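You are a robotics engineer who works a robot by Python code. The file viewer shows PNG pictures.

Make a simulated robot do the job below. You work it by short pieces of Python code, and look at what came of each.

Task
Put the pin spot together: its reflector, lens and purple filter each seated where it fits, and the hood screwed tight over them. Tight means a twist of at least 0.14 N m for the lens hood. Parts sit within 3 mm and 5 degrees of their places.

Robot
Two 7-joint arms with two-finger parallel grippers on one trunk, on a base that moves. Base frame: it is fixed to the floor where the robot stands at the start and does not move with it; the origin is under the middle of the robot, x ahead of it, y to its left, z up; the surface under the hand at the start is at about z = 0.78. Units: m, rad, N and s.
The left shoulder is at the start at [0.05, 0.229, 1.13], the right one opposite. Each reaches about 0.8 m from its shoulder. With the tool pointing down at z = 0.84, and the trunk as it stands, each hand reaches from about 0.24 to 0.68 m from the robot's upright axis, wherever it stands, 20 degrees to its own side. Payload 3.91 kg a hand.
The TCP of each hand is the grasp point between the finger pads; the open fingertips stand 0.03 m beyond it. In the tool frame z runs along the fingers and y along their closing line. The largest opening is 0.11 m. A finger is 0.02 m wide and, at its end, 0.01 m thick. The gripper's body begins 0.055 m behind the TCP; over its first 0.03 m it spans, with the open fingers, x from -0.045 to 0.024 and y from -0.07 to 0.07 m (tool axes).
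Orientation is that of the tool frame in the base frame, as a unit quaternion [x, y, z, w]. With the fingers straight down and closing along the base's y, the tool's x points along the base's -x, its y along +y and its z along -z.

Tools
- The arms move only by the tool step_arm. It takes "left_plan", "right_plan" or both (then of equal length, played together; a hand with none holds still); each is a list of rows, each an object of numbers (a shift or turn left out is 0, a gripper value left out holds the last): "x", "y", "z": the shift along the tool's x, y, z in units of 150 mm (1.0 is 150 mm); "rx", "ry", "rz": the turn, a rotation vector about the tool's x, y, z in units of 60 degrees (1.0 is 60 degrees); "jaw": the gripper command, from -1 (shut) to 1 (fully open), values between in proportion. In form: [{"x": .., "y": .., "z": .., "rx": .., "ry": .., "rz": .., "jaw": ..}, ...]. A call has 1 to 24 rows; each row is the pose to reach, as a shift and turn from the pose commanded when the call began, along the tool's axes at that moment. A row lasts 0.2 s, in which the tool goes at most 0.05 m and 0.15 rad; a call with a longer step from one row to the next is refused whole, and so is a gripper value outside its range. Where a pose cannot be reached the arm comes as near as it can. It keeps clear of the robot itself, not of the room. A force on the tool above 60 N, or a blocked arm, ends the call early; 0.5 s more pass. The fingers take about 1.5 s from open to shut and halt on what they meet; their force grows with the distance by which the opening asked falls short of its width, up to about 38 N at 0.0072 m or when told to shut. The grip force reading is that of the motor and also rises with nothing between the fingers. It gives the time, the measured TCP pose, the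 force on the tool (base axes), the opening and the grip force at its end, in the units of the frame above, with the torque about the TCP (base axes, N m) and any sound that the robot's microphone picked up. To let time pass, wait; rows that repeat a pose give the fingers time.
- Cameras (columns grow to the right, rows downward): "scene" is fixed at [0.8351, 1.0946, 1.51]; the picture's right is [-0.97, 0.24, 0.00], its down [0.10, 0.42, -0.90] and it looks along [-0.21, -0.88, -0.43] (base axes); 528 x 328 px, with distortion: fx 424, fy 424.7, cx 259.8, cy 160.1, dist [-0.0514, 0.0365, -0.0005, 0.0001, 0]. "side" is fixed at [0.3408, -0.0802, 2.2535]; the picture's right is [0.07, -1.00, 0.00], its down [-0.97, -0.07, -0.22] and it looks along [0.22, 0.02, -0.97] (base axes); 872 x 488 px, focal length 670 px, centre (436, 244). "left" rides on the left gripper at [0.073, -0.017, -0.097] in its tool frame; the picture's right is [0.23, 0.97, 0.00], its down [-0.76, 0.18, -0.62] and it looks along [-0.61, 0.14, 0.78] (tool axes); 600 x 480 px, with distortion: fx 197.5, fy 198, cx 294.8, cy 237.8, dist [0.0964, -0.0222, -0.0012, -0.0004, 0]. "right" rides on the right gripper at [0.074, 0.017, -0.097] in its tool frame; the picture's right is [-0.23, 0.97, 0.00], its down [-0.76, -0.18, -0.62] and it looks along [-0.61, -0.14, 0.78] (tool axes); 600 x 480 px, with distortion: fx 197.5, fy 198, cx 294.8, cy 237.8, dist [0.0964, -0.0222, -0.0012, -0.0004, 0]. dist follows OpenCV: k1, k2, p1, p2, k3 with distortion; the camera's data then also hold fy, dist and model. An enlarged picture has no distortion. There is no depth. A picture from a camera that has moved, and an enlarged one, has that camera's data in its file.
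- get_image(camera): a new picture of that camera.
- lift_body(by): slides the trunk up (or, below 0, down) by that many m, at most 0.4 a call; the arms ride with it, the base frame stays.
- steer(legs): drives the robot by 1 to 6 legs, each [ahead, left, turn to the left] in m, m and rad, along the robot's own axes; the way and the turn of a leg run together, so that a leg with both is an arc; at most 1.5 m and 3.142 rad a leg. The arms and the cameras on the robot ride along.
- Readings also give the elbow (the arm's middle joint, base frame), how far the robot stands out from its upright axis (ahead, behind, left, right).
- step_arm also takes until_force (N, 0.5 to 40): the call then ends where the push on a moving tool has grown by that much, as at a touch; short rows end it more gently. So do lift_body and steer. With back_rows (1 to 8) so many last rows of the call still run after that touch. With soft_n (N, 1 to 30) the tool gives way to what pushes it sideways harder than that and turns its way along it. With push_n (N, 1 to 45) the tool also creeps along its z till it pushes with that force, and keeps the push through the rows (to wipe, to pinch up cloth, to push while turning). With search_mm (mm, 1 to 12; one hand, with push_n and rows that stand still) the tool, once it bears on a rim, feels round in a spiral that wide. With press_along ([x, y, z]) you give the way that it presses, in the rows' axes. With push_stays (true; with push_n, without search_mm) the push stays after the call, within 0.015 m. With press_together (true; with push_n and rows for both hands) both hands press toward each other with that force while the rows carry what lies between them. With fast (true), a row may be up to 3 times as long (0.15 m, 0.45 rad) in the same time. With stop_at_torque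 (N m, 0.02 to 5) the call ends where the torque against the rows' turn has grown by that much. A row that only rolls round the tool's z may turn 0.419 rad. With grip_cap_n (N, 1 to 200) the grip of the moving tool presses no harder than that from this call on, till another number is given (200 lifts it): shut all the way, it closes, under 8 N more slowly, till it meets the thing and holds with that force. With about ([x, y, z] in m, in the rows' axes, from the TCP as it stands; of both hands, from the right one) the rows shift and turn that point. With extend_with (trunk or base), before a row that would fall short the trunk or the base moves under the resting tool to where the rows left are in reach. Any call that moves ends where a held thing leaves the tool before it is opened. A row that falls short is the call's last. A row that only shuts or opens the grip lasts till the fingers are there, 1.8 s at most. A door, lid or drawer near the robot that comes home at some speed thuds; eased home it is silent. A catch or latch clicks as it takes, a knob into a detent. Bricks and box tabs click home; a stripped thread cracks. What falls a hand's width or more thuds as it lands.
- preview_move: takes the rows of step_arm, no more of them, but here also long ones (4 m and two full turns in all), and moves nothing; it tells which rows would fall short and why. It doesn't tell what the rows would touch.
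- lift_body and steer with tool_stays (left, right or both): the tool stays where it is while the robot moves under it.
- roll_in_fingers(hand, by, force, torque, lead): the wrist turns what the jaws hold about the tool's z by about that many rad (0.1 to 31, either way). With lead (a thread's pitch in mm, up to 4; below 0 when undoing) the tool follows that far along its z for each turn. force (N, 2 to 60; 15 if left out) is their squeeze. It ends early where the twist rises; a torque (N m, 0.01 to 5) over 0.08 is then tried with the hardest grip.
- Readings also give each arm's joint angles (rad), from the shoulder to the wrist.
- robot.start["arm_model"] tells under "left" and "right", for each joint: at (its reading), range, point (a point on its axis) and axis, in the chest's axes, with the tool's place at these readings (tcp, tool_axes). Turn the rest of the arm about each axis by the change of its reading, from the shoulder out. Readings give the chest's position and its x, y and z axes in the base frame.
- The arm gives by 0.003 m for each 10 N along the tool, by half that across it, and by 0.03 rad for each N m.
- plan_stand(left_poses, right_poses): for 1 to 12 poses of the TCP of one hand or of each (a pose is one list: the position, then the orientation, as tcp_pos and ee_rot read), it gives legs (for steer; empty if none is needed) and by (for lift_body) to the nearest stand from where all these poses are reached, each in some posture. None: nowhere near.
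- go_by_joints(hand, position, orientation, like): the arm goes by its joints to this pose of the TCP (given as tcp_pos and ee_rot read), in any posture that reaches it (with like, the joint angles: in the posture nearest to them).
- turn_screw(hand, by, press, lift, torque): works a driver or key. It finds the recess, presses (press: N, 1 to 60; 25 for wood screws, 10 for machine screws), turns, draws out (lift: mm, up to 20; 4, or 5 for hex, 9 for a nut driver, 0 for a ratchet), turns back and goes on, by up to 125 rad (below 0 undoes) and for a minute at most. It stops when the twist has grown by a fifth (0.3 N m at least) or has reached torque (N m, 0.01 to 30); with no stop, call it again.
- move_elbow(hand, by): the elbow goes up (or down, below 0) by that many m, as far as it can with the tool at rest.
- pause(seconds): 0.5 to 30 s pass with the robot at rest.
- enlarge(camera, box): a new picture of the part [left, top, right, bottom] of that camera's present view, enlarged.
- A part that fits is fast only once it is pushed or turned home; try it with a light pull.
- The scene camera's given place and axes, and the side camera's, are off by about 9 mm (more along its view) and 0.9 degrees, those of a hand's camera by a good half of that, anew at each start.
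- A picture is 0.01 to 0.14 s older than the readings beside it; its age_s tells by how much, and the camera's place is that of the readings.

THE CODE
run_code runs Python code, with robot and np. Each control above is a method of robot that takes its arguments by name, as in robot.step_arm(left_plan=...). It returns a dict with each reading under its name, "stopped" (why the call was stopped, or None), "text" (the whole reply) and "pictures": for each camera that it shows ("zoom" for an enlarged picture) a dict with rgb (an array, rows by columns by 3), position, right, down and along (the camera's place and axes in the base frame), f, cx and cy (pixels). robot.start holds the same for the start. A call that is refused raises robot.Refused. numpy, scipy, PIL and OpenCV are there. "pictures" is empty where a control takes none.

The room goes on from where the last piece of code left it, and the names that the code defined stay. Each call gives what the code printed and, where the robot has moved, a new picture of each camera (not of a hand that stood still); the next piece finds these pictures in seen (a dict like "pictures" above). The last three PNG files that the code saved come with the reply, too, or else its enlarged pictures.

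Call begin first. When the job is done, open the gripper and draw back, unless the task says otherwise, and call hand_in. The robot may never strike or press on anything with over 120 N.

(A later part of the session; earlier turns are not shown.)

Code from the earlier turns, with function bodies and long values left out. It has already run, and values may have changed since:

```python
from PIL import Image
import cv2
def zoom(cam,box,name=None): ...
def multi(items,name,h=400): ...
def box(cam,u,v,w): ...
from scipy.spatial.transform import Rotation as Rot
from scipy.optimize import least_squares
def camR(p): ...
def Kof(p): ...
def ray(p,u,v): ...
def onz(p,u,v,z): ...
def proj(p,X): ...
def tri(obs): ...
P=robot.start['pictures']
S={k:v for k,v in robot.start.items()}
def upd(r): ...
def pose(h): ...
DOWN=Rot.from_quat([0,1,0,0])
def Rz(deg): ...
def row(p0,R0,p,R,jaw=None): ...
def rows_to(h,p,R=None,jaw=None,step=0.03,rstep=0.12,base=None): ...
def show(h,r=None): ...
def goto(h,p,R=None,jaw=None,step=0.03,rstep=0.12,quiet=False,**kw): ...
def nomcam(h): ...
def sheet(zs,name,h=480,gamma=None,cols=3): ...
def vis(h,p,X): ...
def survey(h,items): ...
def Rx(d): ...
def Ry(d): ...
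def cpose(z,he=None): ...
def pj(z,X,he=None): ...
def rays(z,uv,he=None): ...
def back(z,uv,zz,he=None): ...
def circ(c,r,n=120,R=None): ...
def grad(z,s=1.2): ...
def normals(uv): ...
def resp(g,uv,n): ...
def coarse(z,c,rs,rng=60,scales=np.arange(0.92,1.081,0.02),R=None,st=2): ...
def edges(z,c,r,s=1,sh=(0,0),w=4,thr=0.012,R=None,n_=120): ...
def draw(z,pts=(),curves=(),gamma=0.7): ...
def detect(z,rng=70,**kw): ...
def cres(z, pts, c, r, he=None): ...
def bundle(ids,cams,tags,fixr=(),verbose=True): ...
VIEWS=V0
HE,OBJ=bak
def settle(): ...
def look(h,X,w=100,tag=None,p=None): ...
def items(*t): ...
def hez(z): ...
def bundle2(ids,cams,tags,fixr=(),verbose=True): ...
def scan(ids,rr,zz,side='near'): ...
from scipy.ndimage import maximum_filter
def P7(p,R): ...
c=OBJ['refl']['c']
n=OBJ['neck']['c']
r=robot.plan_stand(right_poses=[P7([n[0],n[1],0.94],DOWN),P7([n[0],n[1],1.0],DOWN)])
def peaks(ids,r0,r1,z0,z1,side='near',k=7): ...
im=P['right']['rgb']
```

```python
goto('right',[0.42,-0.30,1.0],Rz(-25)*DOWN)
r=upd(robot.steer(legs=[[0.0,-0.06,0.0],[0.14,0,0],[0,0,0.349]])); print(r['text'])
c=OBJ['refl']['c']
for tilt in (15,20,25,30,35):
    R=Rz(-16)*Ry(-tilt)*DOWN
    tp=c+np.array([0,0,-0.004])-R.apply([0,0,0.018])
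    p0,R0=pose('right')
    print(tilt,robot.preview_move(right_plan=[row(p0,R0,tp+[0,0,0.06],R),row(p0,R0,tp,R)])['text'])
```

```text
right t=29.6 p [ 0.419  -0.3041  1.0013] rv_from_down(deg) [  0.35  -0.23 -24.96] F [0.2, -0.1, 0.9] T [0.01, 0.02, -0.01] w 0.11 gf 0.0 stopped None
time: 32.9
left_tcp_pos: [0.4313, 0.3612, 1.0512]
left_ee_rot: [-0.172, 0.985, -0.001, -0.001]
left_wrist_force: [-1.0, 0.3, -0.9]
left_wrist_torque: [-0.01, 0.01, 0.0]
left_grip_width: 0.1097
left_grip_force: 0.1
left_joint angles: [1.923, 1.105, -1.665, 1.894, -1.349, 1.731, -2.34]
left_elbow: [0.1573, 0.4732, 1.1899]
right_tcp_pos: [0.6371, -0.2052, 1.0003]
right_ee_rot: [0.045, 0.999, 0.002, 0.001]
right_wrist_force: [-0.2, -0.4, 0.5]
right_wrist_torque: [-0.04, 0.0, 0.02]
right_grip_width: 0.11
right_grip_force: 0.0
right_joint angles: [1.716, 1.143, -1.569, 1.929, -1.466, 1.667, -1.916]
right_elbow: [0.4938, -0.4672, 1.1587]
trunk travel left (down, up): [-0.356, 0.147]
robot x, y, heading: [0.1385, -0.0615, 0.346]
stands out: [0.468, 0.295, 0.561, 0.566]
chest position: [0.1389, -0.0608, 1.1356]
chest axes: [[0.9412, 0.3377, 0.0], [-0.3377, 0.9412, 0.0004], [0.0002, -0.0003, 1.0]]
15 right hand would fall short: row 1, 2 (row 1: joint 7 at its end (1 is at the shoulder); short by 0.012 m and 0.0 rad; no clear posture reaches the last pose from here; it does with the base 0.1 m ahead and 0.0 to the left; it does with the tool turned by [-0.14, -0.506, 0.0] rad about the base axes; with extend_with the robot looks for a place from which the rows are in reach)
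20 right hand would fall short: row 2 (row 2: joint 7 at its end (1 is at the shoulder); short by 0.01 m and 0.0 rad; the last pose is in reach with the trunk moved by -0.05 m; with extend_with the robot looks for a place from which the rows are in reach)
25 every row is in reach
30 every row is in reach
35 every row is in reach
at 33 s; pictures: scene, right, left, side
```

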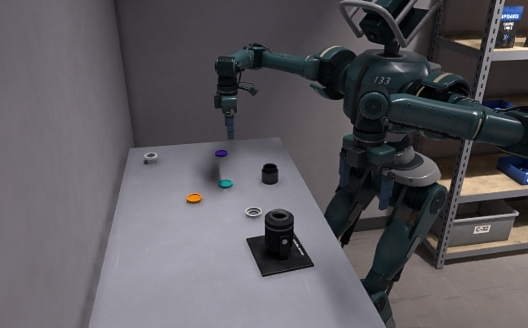

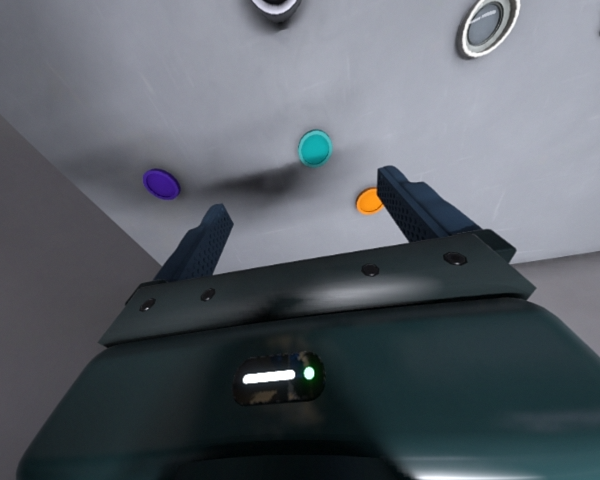

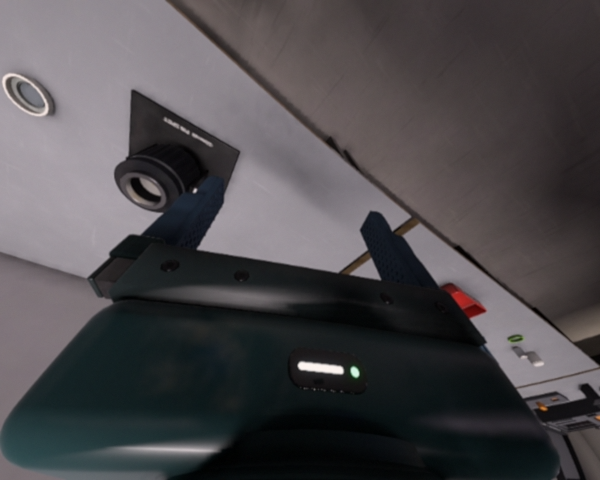

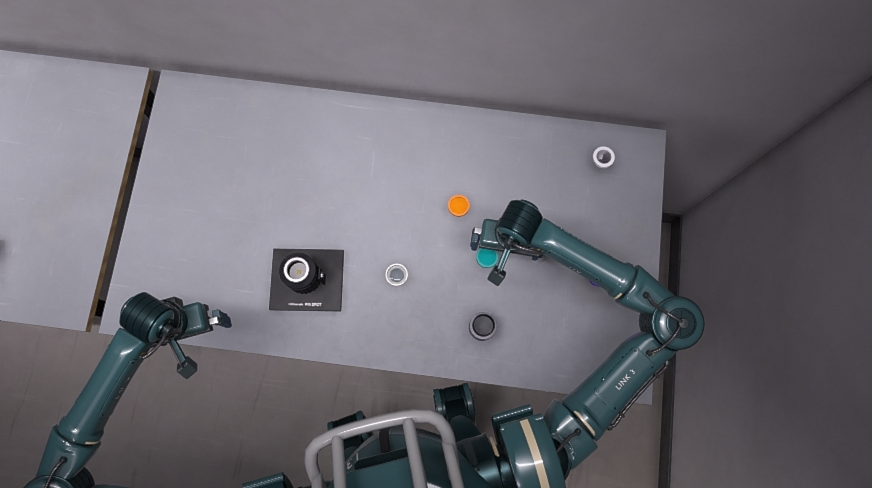

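```python
RG=Rz(-22)*Ry(-28)*DOWN
c=OBJ['refl']['c']
tp=c+np.array([0,0,-0.004])-RG.apply([0,0,0.019])
def jawv(w): return float(np.clip(w/0.11*2-1,-1,1))
goto('right',tp+[-0.01,0,0.055],RG,jaw=jawv(0.08)); settle()
def measure(h,tag,w=None,rng=40,fixz=True,img='a.png',p=None,rs=None):
    o=OBJ[tag]; p=p or nomcam(h)
    p2=dict(p);p2['cam']=h; oo,RR=cpose(p2); p2['position']=oo; p2['right'],p2['down'],p2['along']=RR.T
    d=((o['c']-oo)@RR)[2]
    w=w or float(np.clip(p['f']*0.05/d*2.0,50,240))
    z=look(h,o['c'],w,tag,p2); rs=rs or o['r']
    b=coarse(z,o['c'],rs,rng,scales=np.arange(0.96,1.041,0.02),st=2)
    z['pts']=[edges(z,o['c'],r,b[1],b[2],w=4) for r in rs]
    for it in range(2):
        f=lambda x: np.concatenate([cres(z,p_,np.r_[x,o['c'][2]] if fixz else x,r) for p_,r in zip(z['pts'],rs)])
        s=least_squares(f,o['c'][:2] if fixz else o['c'],loss='soft_l1',f_scale=0.2,x_scale=0.001)
        c=np.r_[s.x,o['c'][2]] if fixz else s.x
        if it==0: z['pts']=[edges(z,c,r,w=3) for r in rs]
    print(tag,'by',h,c,'d(mm)',(c-o['c'])*1000,'res',np.median(np.abs(s.fun)).round(2),len(s.fun))
    z['im']=draw(z,z['pts'])
    if img: Image.fromarray(z['im']).save(img)
    return c,z
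measure('right','refl'); c,z=measure('right','refl',fixz=False)
print(S['right_joint angles'])
```

```text
right t=35.9 p [ 0.8919 -0.4329  0.8767] rv_from_down(deg) [ -5.12 -27.7  -21.53] F [-0.1, 0.4, -0.1] T [0.01, 0.04, -0.02] w 0.08 gf 0.1 stopped None
refl by right [ 0.9117 -0.4369  0.8105] d(mm) [1.1989 0.1528 0.    ] res 0.14 221
refl by right [ 0.9113 -0.4367  0.8109] d(mm) [0.8423 0.3525 0.3826] res 0.13 220
[1.4, 1.012, -1.628, 0.862, -1.822, 0.96, -2.436]
at 36 s; pictures: scene, right, side, a.png
```

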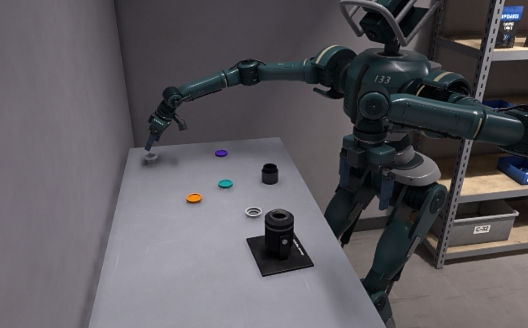

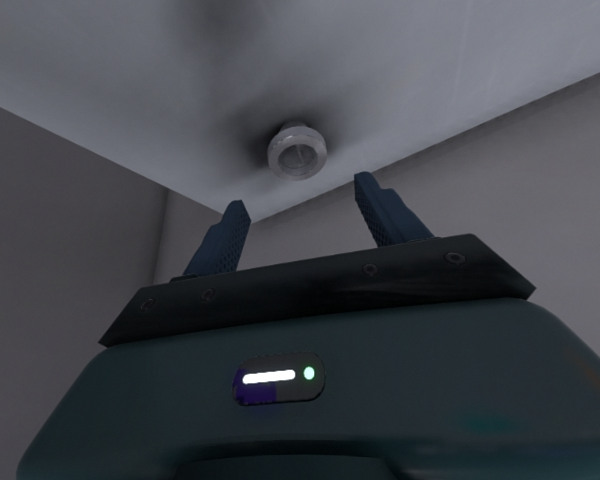

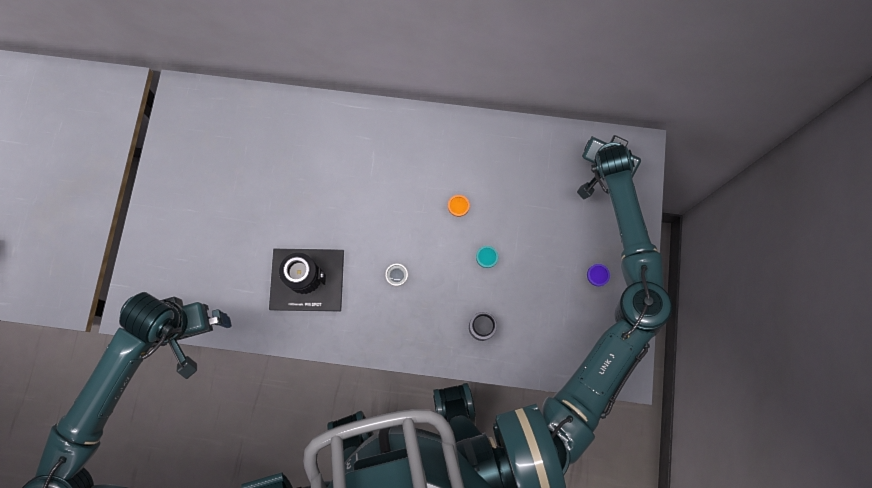

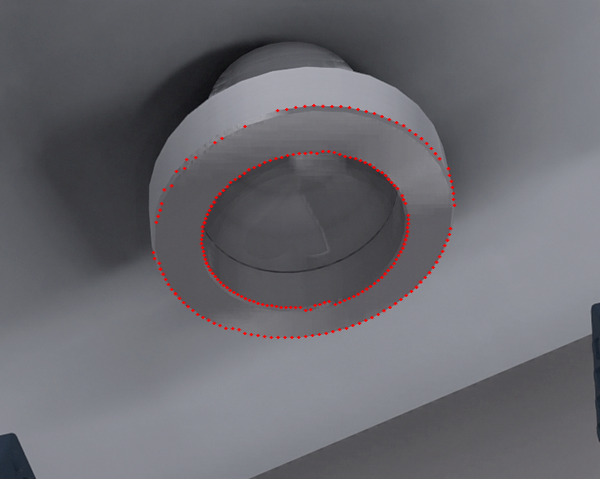

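```python
OBJ['refl']['c']=np.array([0.9113,-0.4368,0.8105]); OBJ['refl']['r']=[0.0249,0.0172]
c=OBJ['refl']['c']
tp=c+np.array([0,0,-0.004])-RG.apply([0,0,0.019])
goto('right',tp,RG,step=0.012,until_force=6); settle(); show('right')
def intool(h,c,z=None):
    # position in the tool frame, by way of the camera's own pose data
    Rc=Rot.from_matrix(camR(z)); Rt=Rc*MOUNT[h][1].inv(); pt=z['position']-Rt.apply(MOUNT[h][0])
    return Rt.inv().apply(c-pt)
MOUNT={}
for h in('left','right'):
    zs={z['pid']:z for z in VIEWS if z['cam']==h}.values()
    MOUNT[h]=(np.mean([z['tcp'][1].inv().apply(z['position']-z['tcp'][0]) for z in zs],0),Rot.concatenate([z['tcp'][1].inv()*Rot.from_matrix(camR(z)) for z in zs]).mean())
    print(h,MOUNT[h][0])
c2,z=measure('right','refl'); print(intool('right',c2,z)*1000)
```

```text
right t=38.9 p [ 0.9013 -0.4331  0.8415] rv_from_down(deg) [ -4.89 -27.95 -21.66] F [0.4, 0.5, 2.2] T [0.05, 0.0, 0.02] w 0.08 gf 0.1 stopped stopped in row 5 (right hand): the force on the tool changed by as much as was asked; the commanded pose now lies on the row's line, as far along as the tool got
right t=39.6 p [ 0.9005 -0.4333  0.8393] rv_from_down(deg) [ -5.24 -27.36 -21.65] F [-0.4, -0.4, 1.6] T [0.1, -0.04, -0.01] w 0.0799 gf 0.1 stopped None
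left [ 0.0728 -0.017  -0.0966]
right [ 0.0744  0.0165 -0.0977]
refl by right [ 0.896  -0.4327  0.8105] d(mm) [-15.3369   4.146    0.    ] res 0.17 54
[18.0028 -0.7618 23.6877]
at 40 s; pictures: scene, right, side, a.png
```

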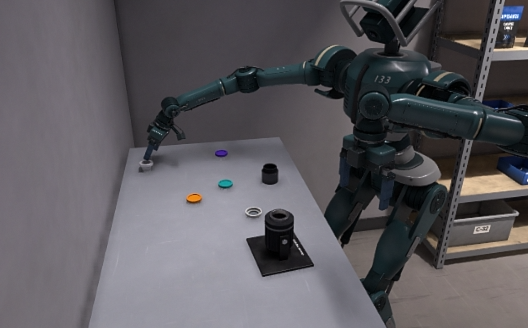

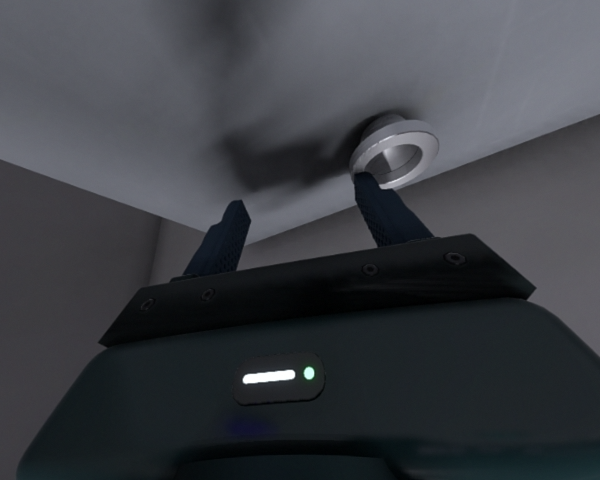

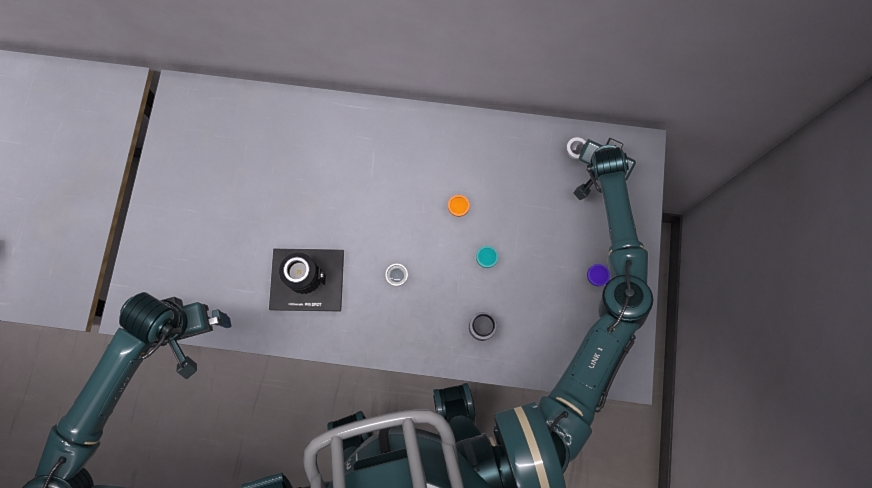

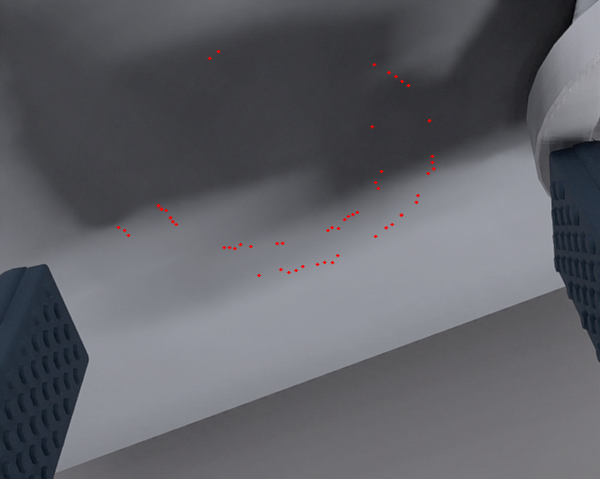

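```python
a=zoom('right',[330,90,460,210]); b=zoom('scene',box('scene',146,163,50)); c_=zoom('side',box('side',580,150,90))
sheet([a,b,c_],'a.png',h=440,gamma=0.7)
print(S['text']); p=dict(P['side']);p['cam']='side'; print(back(p,(577,147.5),0.81))
```

```text
taken
[[ 0.9285 -0.3749  0.81  ]]
at 40 s; pictures: none, as the robot has not moved
```

View /workdir/runs/start0/a.png

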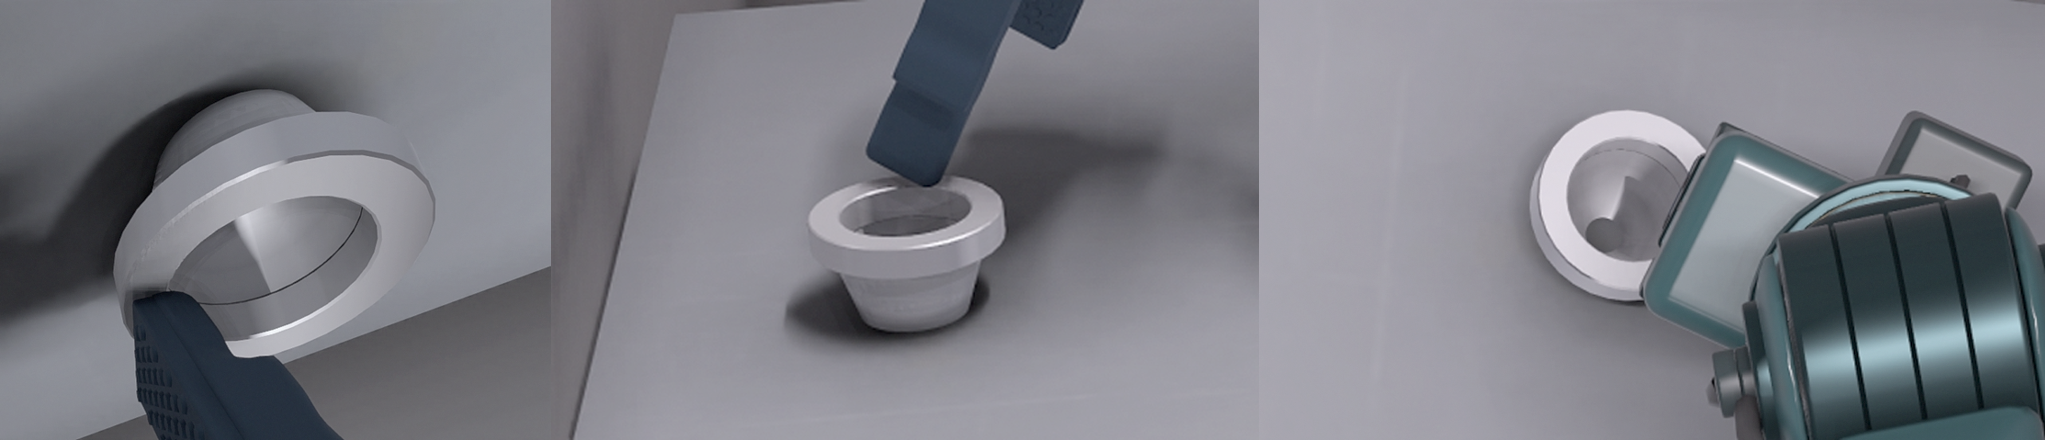

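```python
p0,R0=pose('right')
goto('right',p0+[0,0,0.006],R0,step=0.002)
goto('right',p0+[0,0,0.030],R0,step=0.008); settle()
OBJ['refl']['c']=np.array([0.9285,-0.3749,0.8105])
c,z=measure('right','refl'); OBJ['refl']['c']=c
c,z=measure('right','refl',fixz=False)
for t in('lens','neck','teal','orange'): measure('side',t,w=100,img=None)
```

```text
right t=40.9 p [ 0.9014 -0.4327  0.8439] rv_from_down(deg) [ -5.47 -27.36 -21.54] F [0.0, -0.6, 0.6] T [-0.01, 0.02, 0.03] w 0.08 gf 0.1 stopped None
right t=42.2 p [ 0.9003 -0.4343  0.8727] rv_from_down(deg) [ -5.47 -27.36 -21.54] F [-0.2, -0.4, -0.3] T [-0.01, 0.01, -0.01] w 0.08 gf 0.1 stopped None
refl by right [ 0.9296 -0.3745  0.8105] d(mm) [1.1311 0.4096 0.    ] res 0.16 207
refl by right [ 0.9302 -0.3744  0.81  ] d(mm) [ 0.5268  0.0817 -0.5329] res 0.18 214
lens by side [0.6051 0.0167 0.7931] d(mm) [-0.0322 -0.0387  0.    ] res 0.12 240
neck by side [0.5808 0.2162 0.9058] d(mm) [ 0.0341 -0.0551  0.    ] res 0.28 240
teal by side [ 0.6606 -0.1826  0.7932] d(mm) [0.0421 0.0225 0.    ] res 0.16 240
orange by side [ 0.7756 -0.1114  0.7931] d(mm) [0.0583 0.0653 0.    ] res 0.13 240
at 43 s; pictures: scene, right, side, a.png
```

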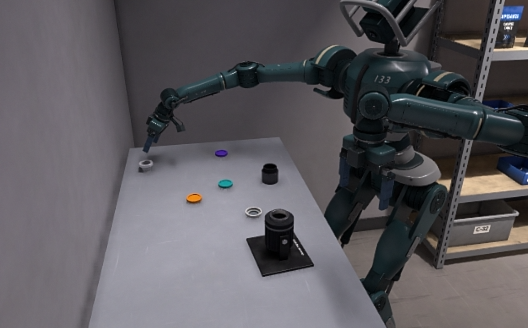

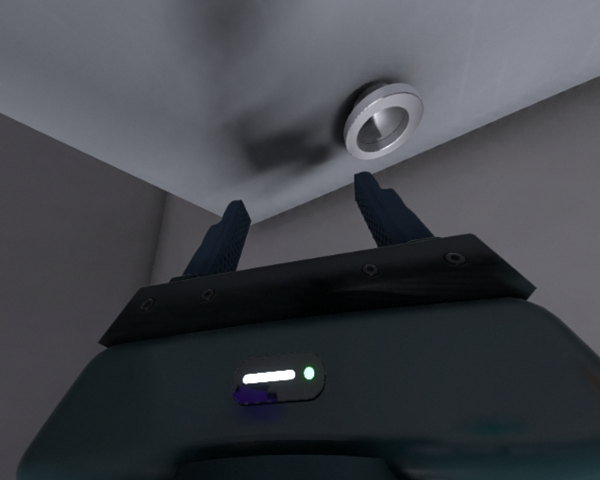

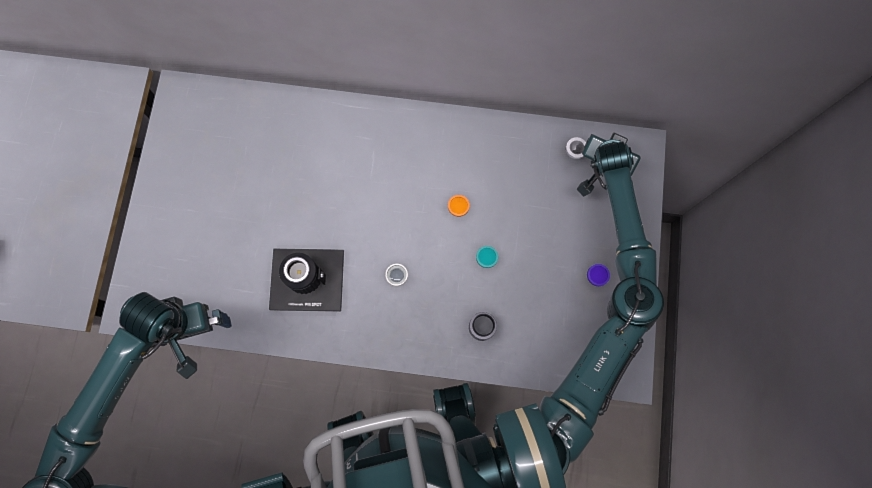

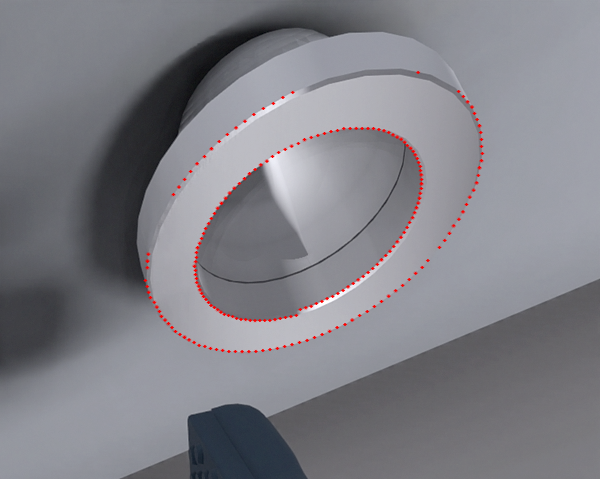

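```python
RG=Rz(-18)*Ry(-28)*DOWN
c=OBJ['refl']['c']
tp=c+np.array([0,0,-0.004])-RG.apply([0,0,0.019])
p0,R0=pose('right')
print(robot.preview_move(right_plan=[row(p0,R0,tp+[0,0,0.045],RG),row(p0,R0,tp,RG)])['text'])
goto('right',tp+[0,0,0.045],RG,step=0.015); settle()
def ok(c,z,ref,tol=0.003): return np.linalg.norm(c-ref)<tol and sum(len(p) for p in z['pts'])>130
c2,z=measure('right','refl'); print(intool('right',c2,z)*1000)
if ok(c2,z,c):
    goto('right',tp+[0,0,0.025],RG,step=0.005,until_force=4); settle()
    c2,z=measure('right','refl'); print(intool('right',c2,z)*1000)
```

```text
every row is in reach
right t=44.2 p [ 0.92   -0.3709  0.8668] rv_from_down(deg) [ -4.3  -27.77 -18.13] F [-0.3, -0.2, -0.3] T [0.0, 0.01, 0.03] w 0.08 gf 0.1 stopped None
refl by right [ 0.9305 -0.3748  0.8105] d(mm) [ 0.9184 -0.3153  0.    ] res 0.14 226
[17.7305  0.3066 54.7722]
right t=45.9 p [ 0.9213 -0.372   0.8492] rv_from_down(deg) [ -4.07 -27.76 -17.54] F [-0.1, -0.3, 0.3] T [0.04, 0.02, 0.0] w 0.08 gf 0.1 stopped None
refl by right [ 0.9308 -0.3744  0.8105] d(mm) [1.1359 0.0796 0.    ] res 0.17 226
[10.2767 -0.123  39.0403]
at 46 s; pictures: scene, right, side, a.png
```

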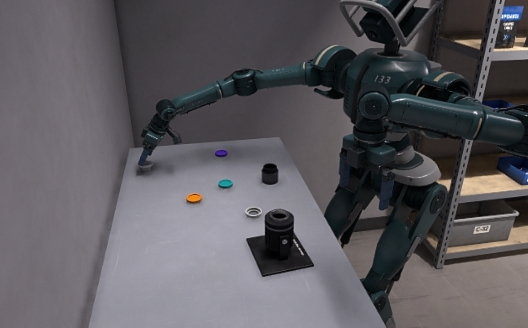

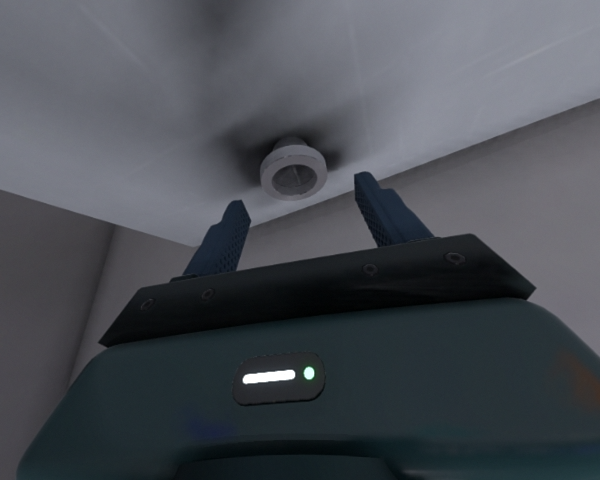

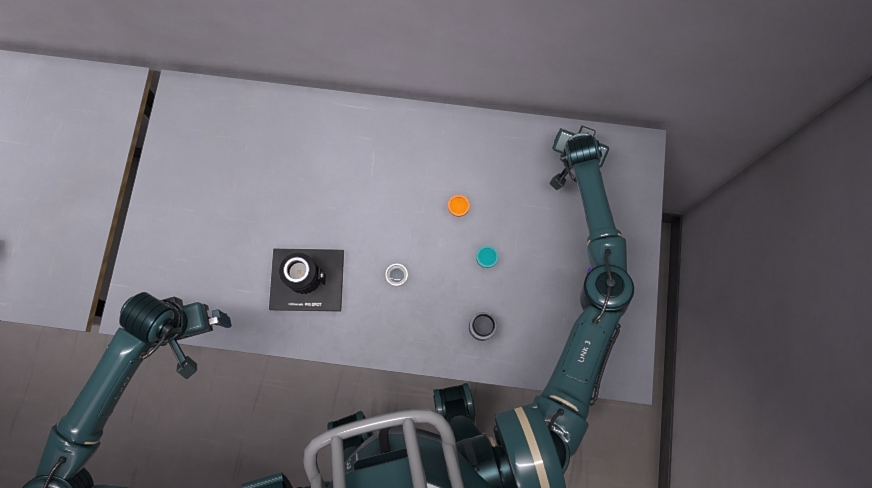

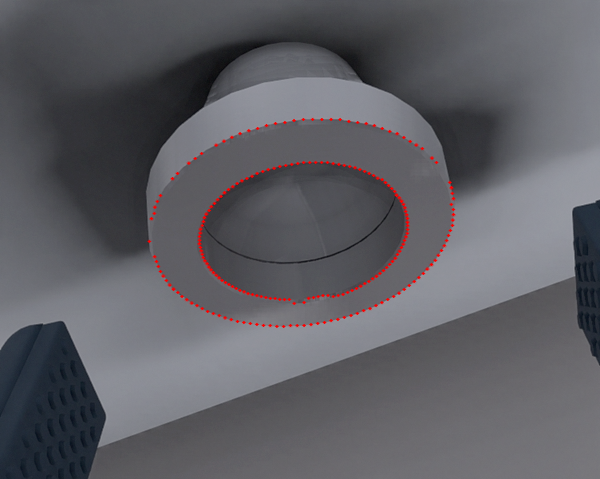

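```python
def rel(h,d,R=None,**kw):
    p0,R0=pose(h); return goto(h,p0+np.array(d),R0 if R is None else R,**kw)
def grip(h,w,cap=None,n=1):
    kw={} if cap is None else dict(grip_cap_n=cap)
    r=upd(robot.step_arm(**{h+'_plan':[dict(jaw=jawv(w))]*n},**kw)); show(h,r); return r
rel('right',[0.0005,0,-0.0245],step=0.005,until_force=4); settle()
c2,z=measure('right','refl'); print(intool('right',c2,z)*1000)
if ok(c2,z,c):
    r=grip('right',0,cap=15); settle(); show('right')
    c2,z=measure('right','refl'); REFL_T=intool('right',c2,z); print(REFL_T*1000); RGRASP=pose('right')
```

```text
right t=47.8 p [ 0.921  -0.372   0.8229] rv_from_down(deg) [ -4.07 -27.76 -17.54] F [0.8, -0.6, -0.2] T [0.02, 0.01, 0.03] w 0.08 gf 0.1 stopped None
refl by right [ 0.9301 -0.3729  0.8105] d(mm) [0.487  1.5665 0.    ] res 0.15 225
[-0.5125  0.451  16.2767]
right t=50.7 p [ 0.921  -0.3719  0.823 ] rv_from_down(deg) [ -4.07 -27.76 -17.54] F [0.0, 0.4, -0.6] T [-0.02, 0.01, 0.02] w 0.0497 gf 13.4 stopped None
right t=51.2 p [ 0.921  -0.3719  0.823 ] rv_from_down(deg) [ -4.07 -27.76 -17.54] F [0.1, 0.5, 0.3] T [-0.04, -0.03, 0.01] w 0.0497 gf 13.7 stopped None
refl by right [ 0.9302 -0.3728  0.8105] d(mm) [0.5426 1.723  0.    ] res 0.19 224
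[-0.5199  0.611  16.2765]
at 51 s; pictures: scene, right, side, a.png
```

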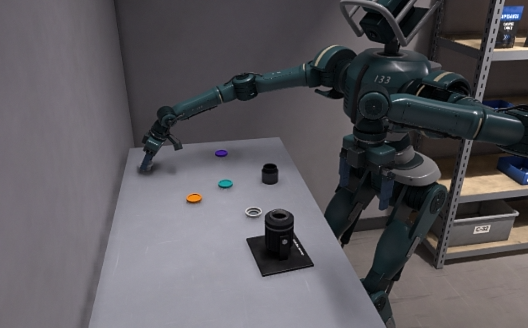

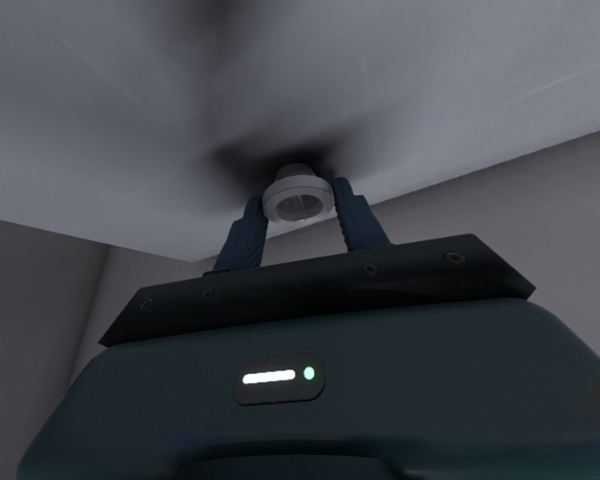

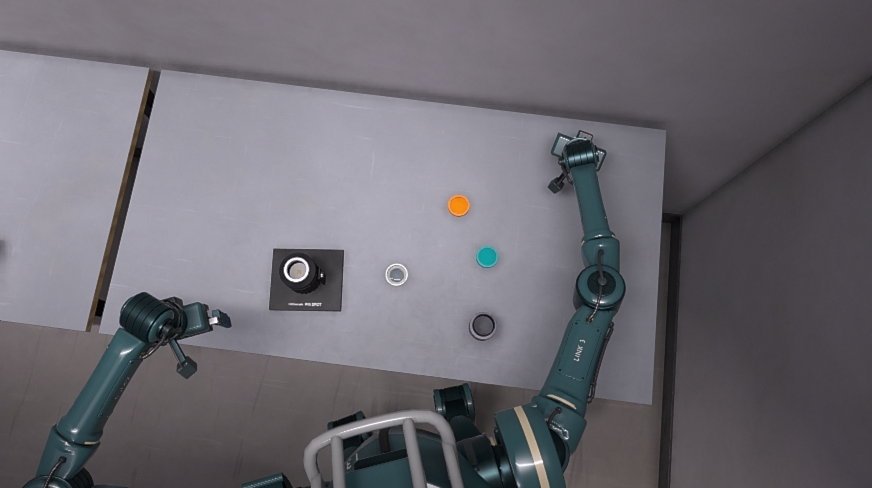

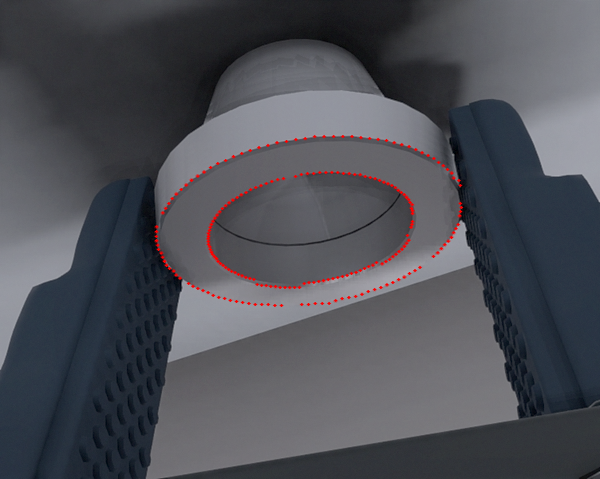

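```python
rel('right',[0,0,0.02],step=0.007)
goto('right',[0.86,-0.35,0.92],RG,step=0.02)
RS=Rz(0)*Ry(-28)*DOWN
S1=np.array([0.535,-0.045])
tp=np.r_[S1,0.8105]-RS.apply(REFL_T)
p0,R0=pose('right')
print(robot.preview_move(right_plan=[row(p0,R0,[0.70,-0.12,0.92],RS),row(p0,R0,tp+[0,0,0.08],RS),row(p0,R0,tp,RS)])['text'])
goto('right',[0.70,-0.12,0.92],RS,step=0.025)
goto('right',tp+[0,0,0.07],RS,step=0.025); settle()
p0,R0=pose('right')
a=look('right',p0+R0.apply(REFL_T),110); b=look('scene',p0+R0.apply(REFL_T),60)
sheet([a,b],'a.png',gamma=0.7)
```

```text
right t=52.3 p [ 0.9213 -0.3733  0.8438] rv_from_down(deg) [ -4.18 -27.76 -17.54] F [0.9, -0.1, -0.2] T [-0.01, -0.01, 0.01] w 0.0497 gf 13.1 stopped None
right t=53.9 p [ 0.8595 -0.3498  0.9202] rv_from_down(deg) [ -4.65 -27.9  -17.44] F [-1.4, 0.1, -0.7] T [-0.03, 0.04, 0.01] w 0.0497 gf 13.9 stopped None
every row is in reach
right t=56.8 p [ 0.6998 -0.1206  0.9201] rv_from_down(deg) [  0.   -27.91   0.12] F [-0.5, -0.4, 0.0] T [0.0, -0.02, 0.0] w 0.0497 gf 13.7 stopped None
right t=58.8 p [ 0.5274 -0.0431  0.8946] rv_from_down(deg) [  0.   -27.91   0.12] F [0.9, -1.2, -0.2] T [0.01, -0.02, 0.01] w 0.0497 gf 14.3 stopped None
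at 59 s; pictures: scene, right, side, a.png
```

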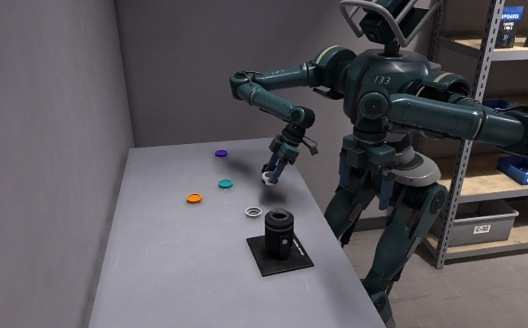

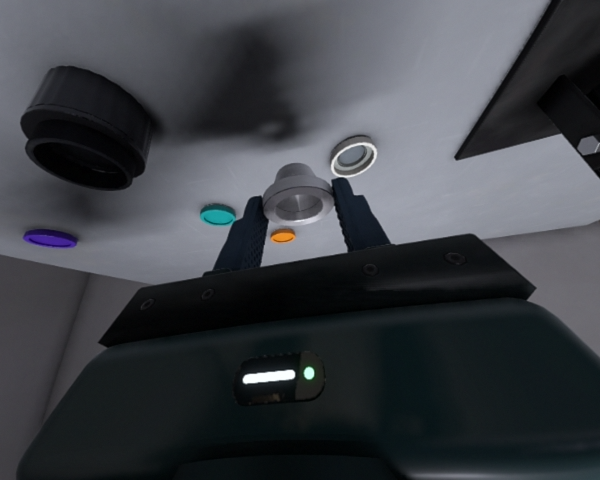

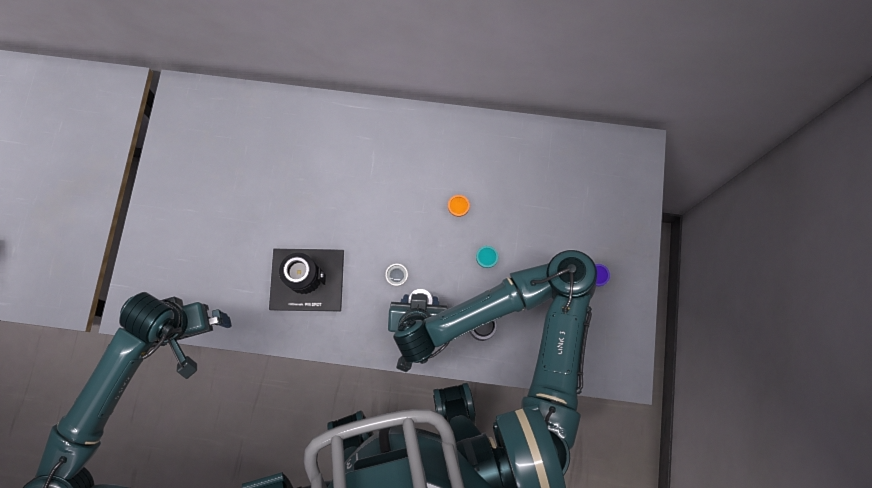

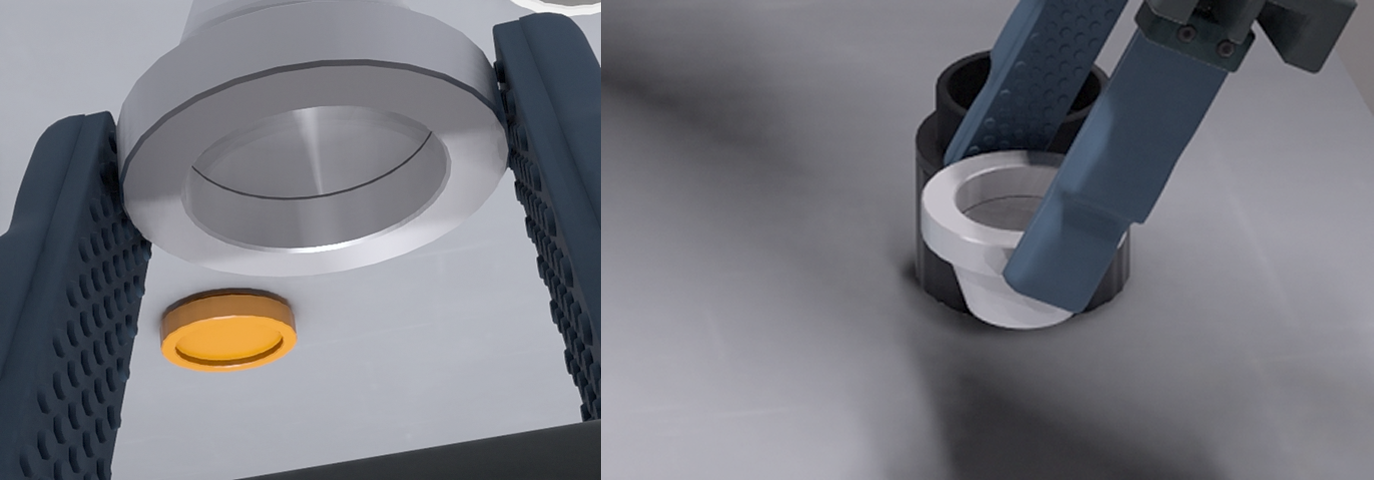

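```python
goto('right',tp+[0,0,0.008],RS,step=0.015,until_force=5); settle(); show('right')
r=rel('right',[0,0,-0.011],step=0.001,until_force=2.5); settle(); show('right')
if r['stopped']:
    grip('right',0.07)
    rel('right',[0,0,0.07],step=0.015); settle()
    OBJ['refl']['c']=np.r_[S1,0.8105]
    c,z=measure('right','refl'); OBJ['refl']['c']=c
    peaks([z['id']],0.010,0.027,0.778,0.813)
```

```text
right t=62.2 p [ 0.5283 -0.0467  0.8322] rv_from_down(deg) [  0.   -27.91   0.12] F [0.2, 0.4, 0.1] T [0.01, 0.04, -0.05] w 0.0497 gf 13.7 stopped None
right t=62.8 p [ 0.5283 -0.047   0.832 ] rv_from_down(deg) [  0.   -27.91   0.12] F [0.0, -0.4, -0.7] T [0.0, 0.02, 0.03] w 0.0497 gf 14.3 stopped None
right t=65.7 p [ 0.5281 -0.0463  0.8244] rv_from_down(deg) [  0.   -27.91   0.12] F [0.2, -0.3, -0.7] T [0.02, 0.0, 0.02] w 0.0497 gf 13.8 stopped stopped in row 12 (right hand): the force on the tool changed by as much as was asked; the commanded pose now lies on the row's line, as far along as the tool got
right t=66.2 p [ 0.5283 -0.0463  0.8244] rv_from_down(deg) [  0.   -27.91   0.  ] F [-0.2, 0.7, 0.2] T [0.0, 0.02, 0.05] w 0.0497 gf 13.7 stopped None
right t=67.0 p [ 0.5284 -0.0463  0.8244] rv_from_down(deg) [  0.   -27.91   0.  ] F [-0.7, 0.2, -0.4] T [-0.01, -0.01, 0.0] w 0.0695 gf 0.0 stopped None
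right t=68.4 p [ 0.5261 -0.048   0.893 ] rv_from_down(deg) [  0.   -27.91   0.12] F [-0.9, -0.1, -0.2] T [0.0, -0.02, -0.03] w 0.0695 gf 0.1 stopped None
refl by right [ 0.5371 -0.0449  0.8105] d(mm) [2.1459 0.056  0.    ] res 0.22 233
refl near ['d50.0 z802.0 (0.283)', 'd50.0 z802.2 (0.283)', 'd50.0 z802.5 (0.283)', 'd50.0 z810.2 (0.272)', 'd33.5 z810.2 (0.255)', 'd34.5 z811.2 (0.251)', 'd28.0 z781.7 (0.205)']
at 69 s; pictures: scene, right, side, a.png
```

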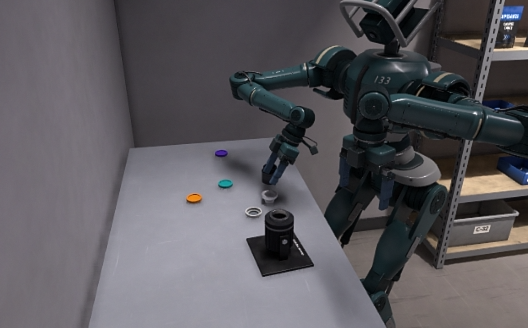

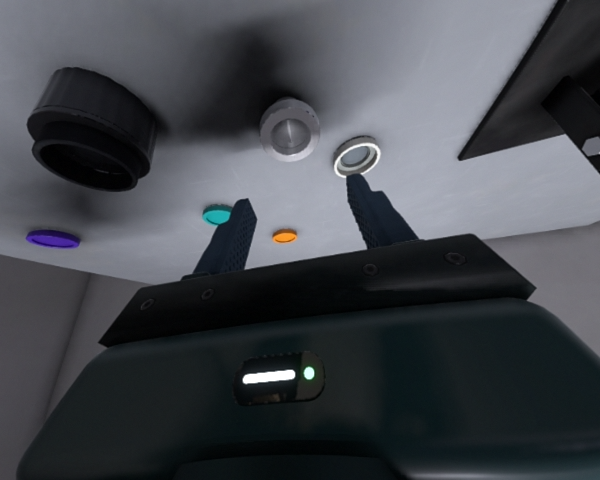

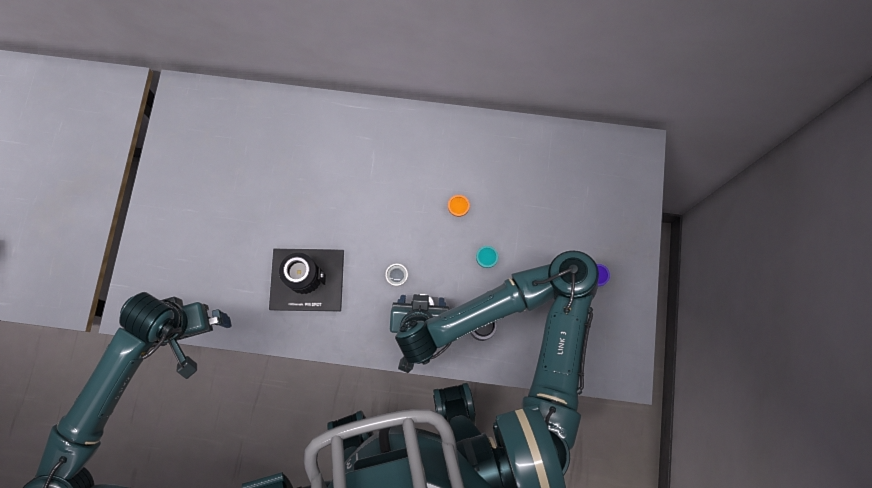

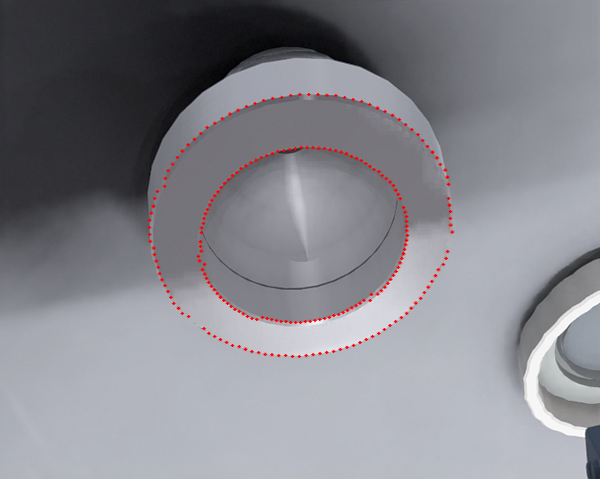

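```python
goto('right',[0.55,-0.10,0.95],Ry(-15)*DOWN)
goto('right',[0.63,-0.433,0.90],Rz(-15)*DOWN); settle()
c,z=measure('right','purple',img='b.png')
c=OBJ['refl']['c']
goto('left',[0.47,0.05,1.03],DOWN,jaw=jawv(0.075))
goto('left',[c[0],c[1],0.90],DOWN); settle()
c2,z=measure('left','refl'); print(intool('left',c2,z)*1000)
print(S['left_joint angles'])
```

```text
right t=70.0 p [ 0.5511 -0.1026  0.9514] rv_from_down(deg) [  0.11 -15.29   0.23] F [-0.5, -0.2, -0.4] T [0.02, 0.0, 0.03] w 0.0695 gf 0.1 stopped None
right t=72.8 p [ 0.628  -0.4296  0.8991] rv_from_down(deg) [  0.11   0.23 -15.17] F [0.4, -0.5, -0.3] T [0.0, 0.02, -0.02] w 0.0695 gf 0.1 stopped None
purple by right [ 0.6377 -0.4348  0.7938] d(mm) [ 1.2397 -1.2043  0.    ] res 0.12 236
left t=75.9 p [0.4719 0.0499 1.0294] rv_from_down(deg) [ 0.23 -0.11  0.  ] F [0.4, 0.0, 0.3] T [-0.01, -0.01, 0.0] w 0.0752 gf 0.0 stopped None
left t=77.6 p [ 0.5362 -0.046   0.9   ] rv_from_down(deg) [ 0.    0.34 -0.11] F [0.6, -0.9, 0.3] T [-0.01, 0.01, -0.02] w 0.0752 gf 0.1 stopped None
refl by left [ 0.5392 -0.0455  0.8105] d(mm) [ 2.0812 -0.5954  0.    ] res 0.13 237
[-3.2951 -0.3149 91.288 ]
[1.627, -0.115, -1.777, 1.459, -1.489, 1.365, -1.929]
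at 78 s; pictures: scene, right, left, side, b.png, a.png
```

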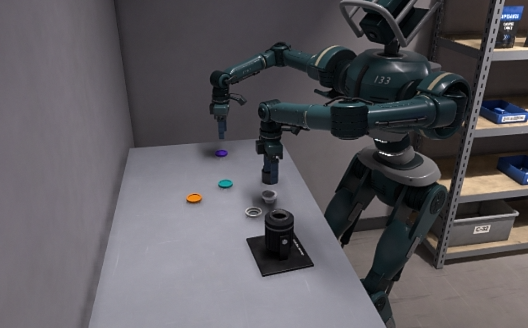

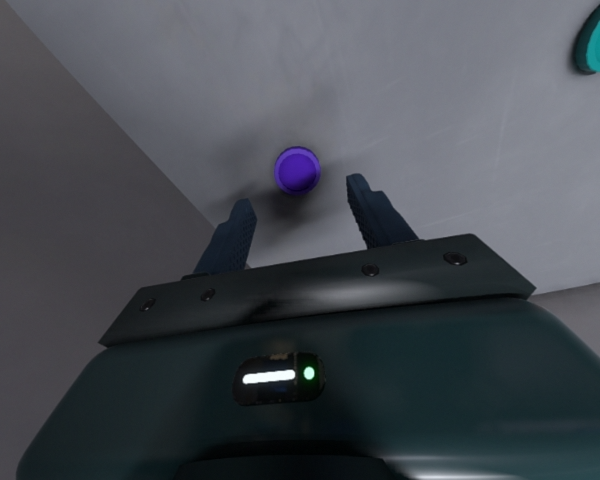

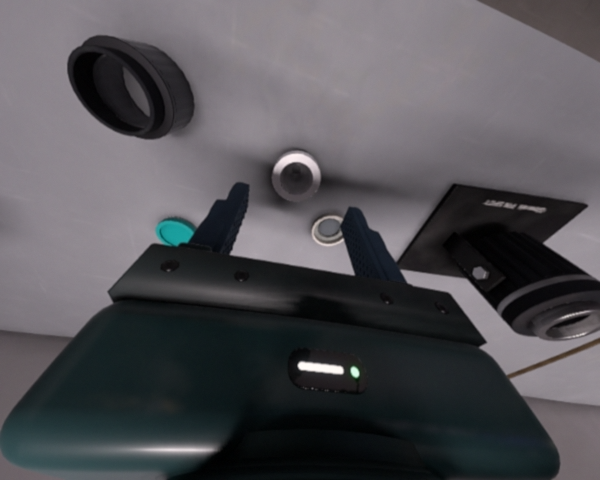

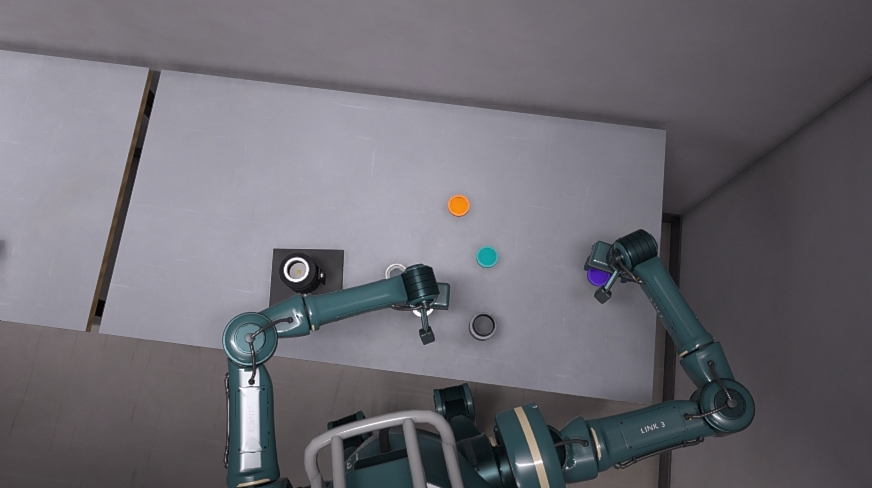

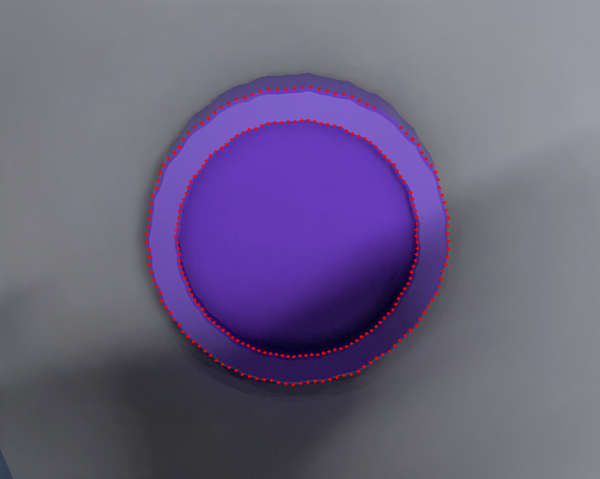

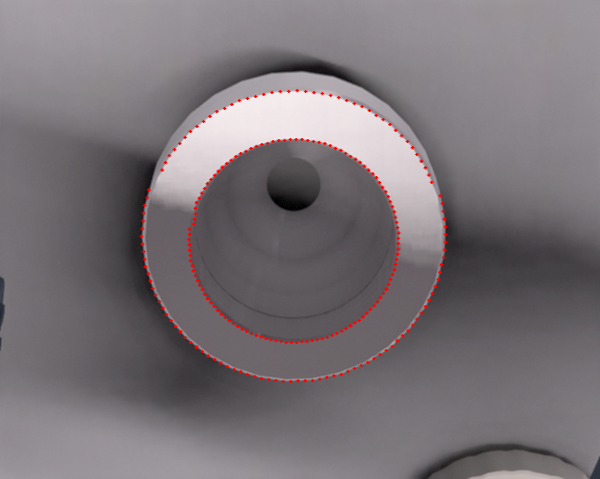

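```python
OBJ['purple']['c']=np.array([0.6372,-0.4343,0.7935])
c=np.array([0.5382,-0.0452,0.8105]); OBJ['refl']['c']=c
goto('left',[c[0],c[1],0.85],DOWN,step=0.012); settle()
c2,z=measure('left','refl',fixz=False); print(intool('left',c2,z)*1000)
if ok(c2,z,c,0.005):
    goto('left',[c[0],c[1],0.816],DOWN,step=0.006,until_force=4); settle()
    r=rel('left',[0,0,-0.010],DOWN,step=0.0007,until_force=2.5); settle(); show('left')
    c2,z=measure('left','refl',fixz=False); print(intool('left',c2,z)*1000)
    b=look('scene',c,50); sheet([z['im'],b],'a.png')
```

```text
left t=79.4 p [ 0.5376 -0.0434  0.8484] rv_from_down(deg) [-0.11  0.23 -0.11] F [-0.5, -0.2, 0.0] T [-0.02, 0.02, -0.01] w 0.0752 gf 0.0 stopped None
refl by left [ 0.5382 -0.0454  0.8103] d(mm) [ 0.0109 -0.1775 -0.2083] res 0.12 234
[-1.0386 -2.0377 39.6969]
left t=81.6 p [ 0.5383 -0.0461  0.8157] rv_from_down(deg) [ 0.11 -0.11  0.11] F [-0.2, -0.5, 0.4] T [-0.01, 0.02, -0.03] w 0.0752 gf 0.1 stopped None
left t=85.5 p [ 0.5379 -0.0467  0.8102] rv_from_down(deg) [ 0.   -0.11  0.11] F [-0.7, -0.2, 0.3] T [-0.01, 0.01, -0.03] w 0.0752 gf 0.1 stopped stopped in row 14 (left hand): the force on the tool changed by as much as was asked; the commanded pose now lies on the row's line, as far along as the tool got
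left t=86.0 p [ 0.5379 -0.0467  0.8102] rv_from_down(deg) [ 0.11 -0.11  0.11] F [0.2, 0.2, 0.3] T [-0.01, 0.02, 0.04] w 0.0752 gf 0.1 stopped None
refl by left [ 0.5385 -0.047   0.8105] d(mm) [ 0.2985 -1.7751 -0.0176] res 0.13 231
[-0.7206  0.2866  0.6236]
at 86 s; pictures: scene, left, side, a.png
```

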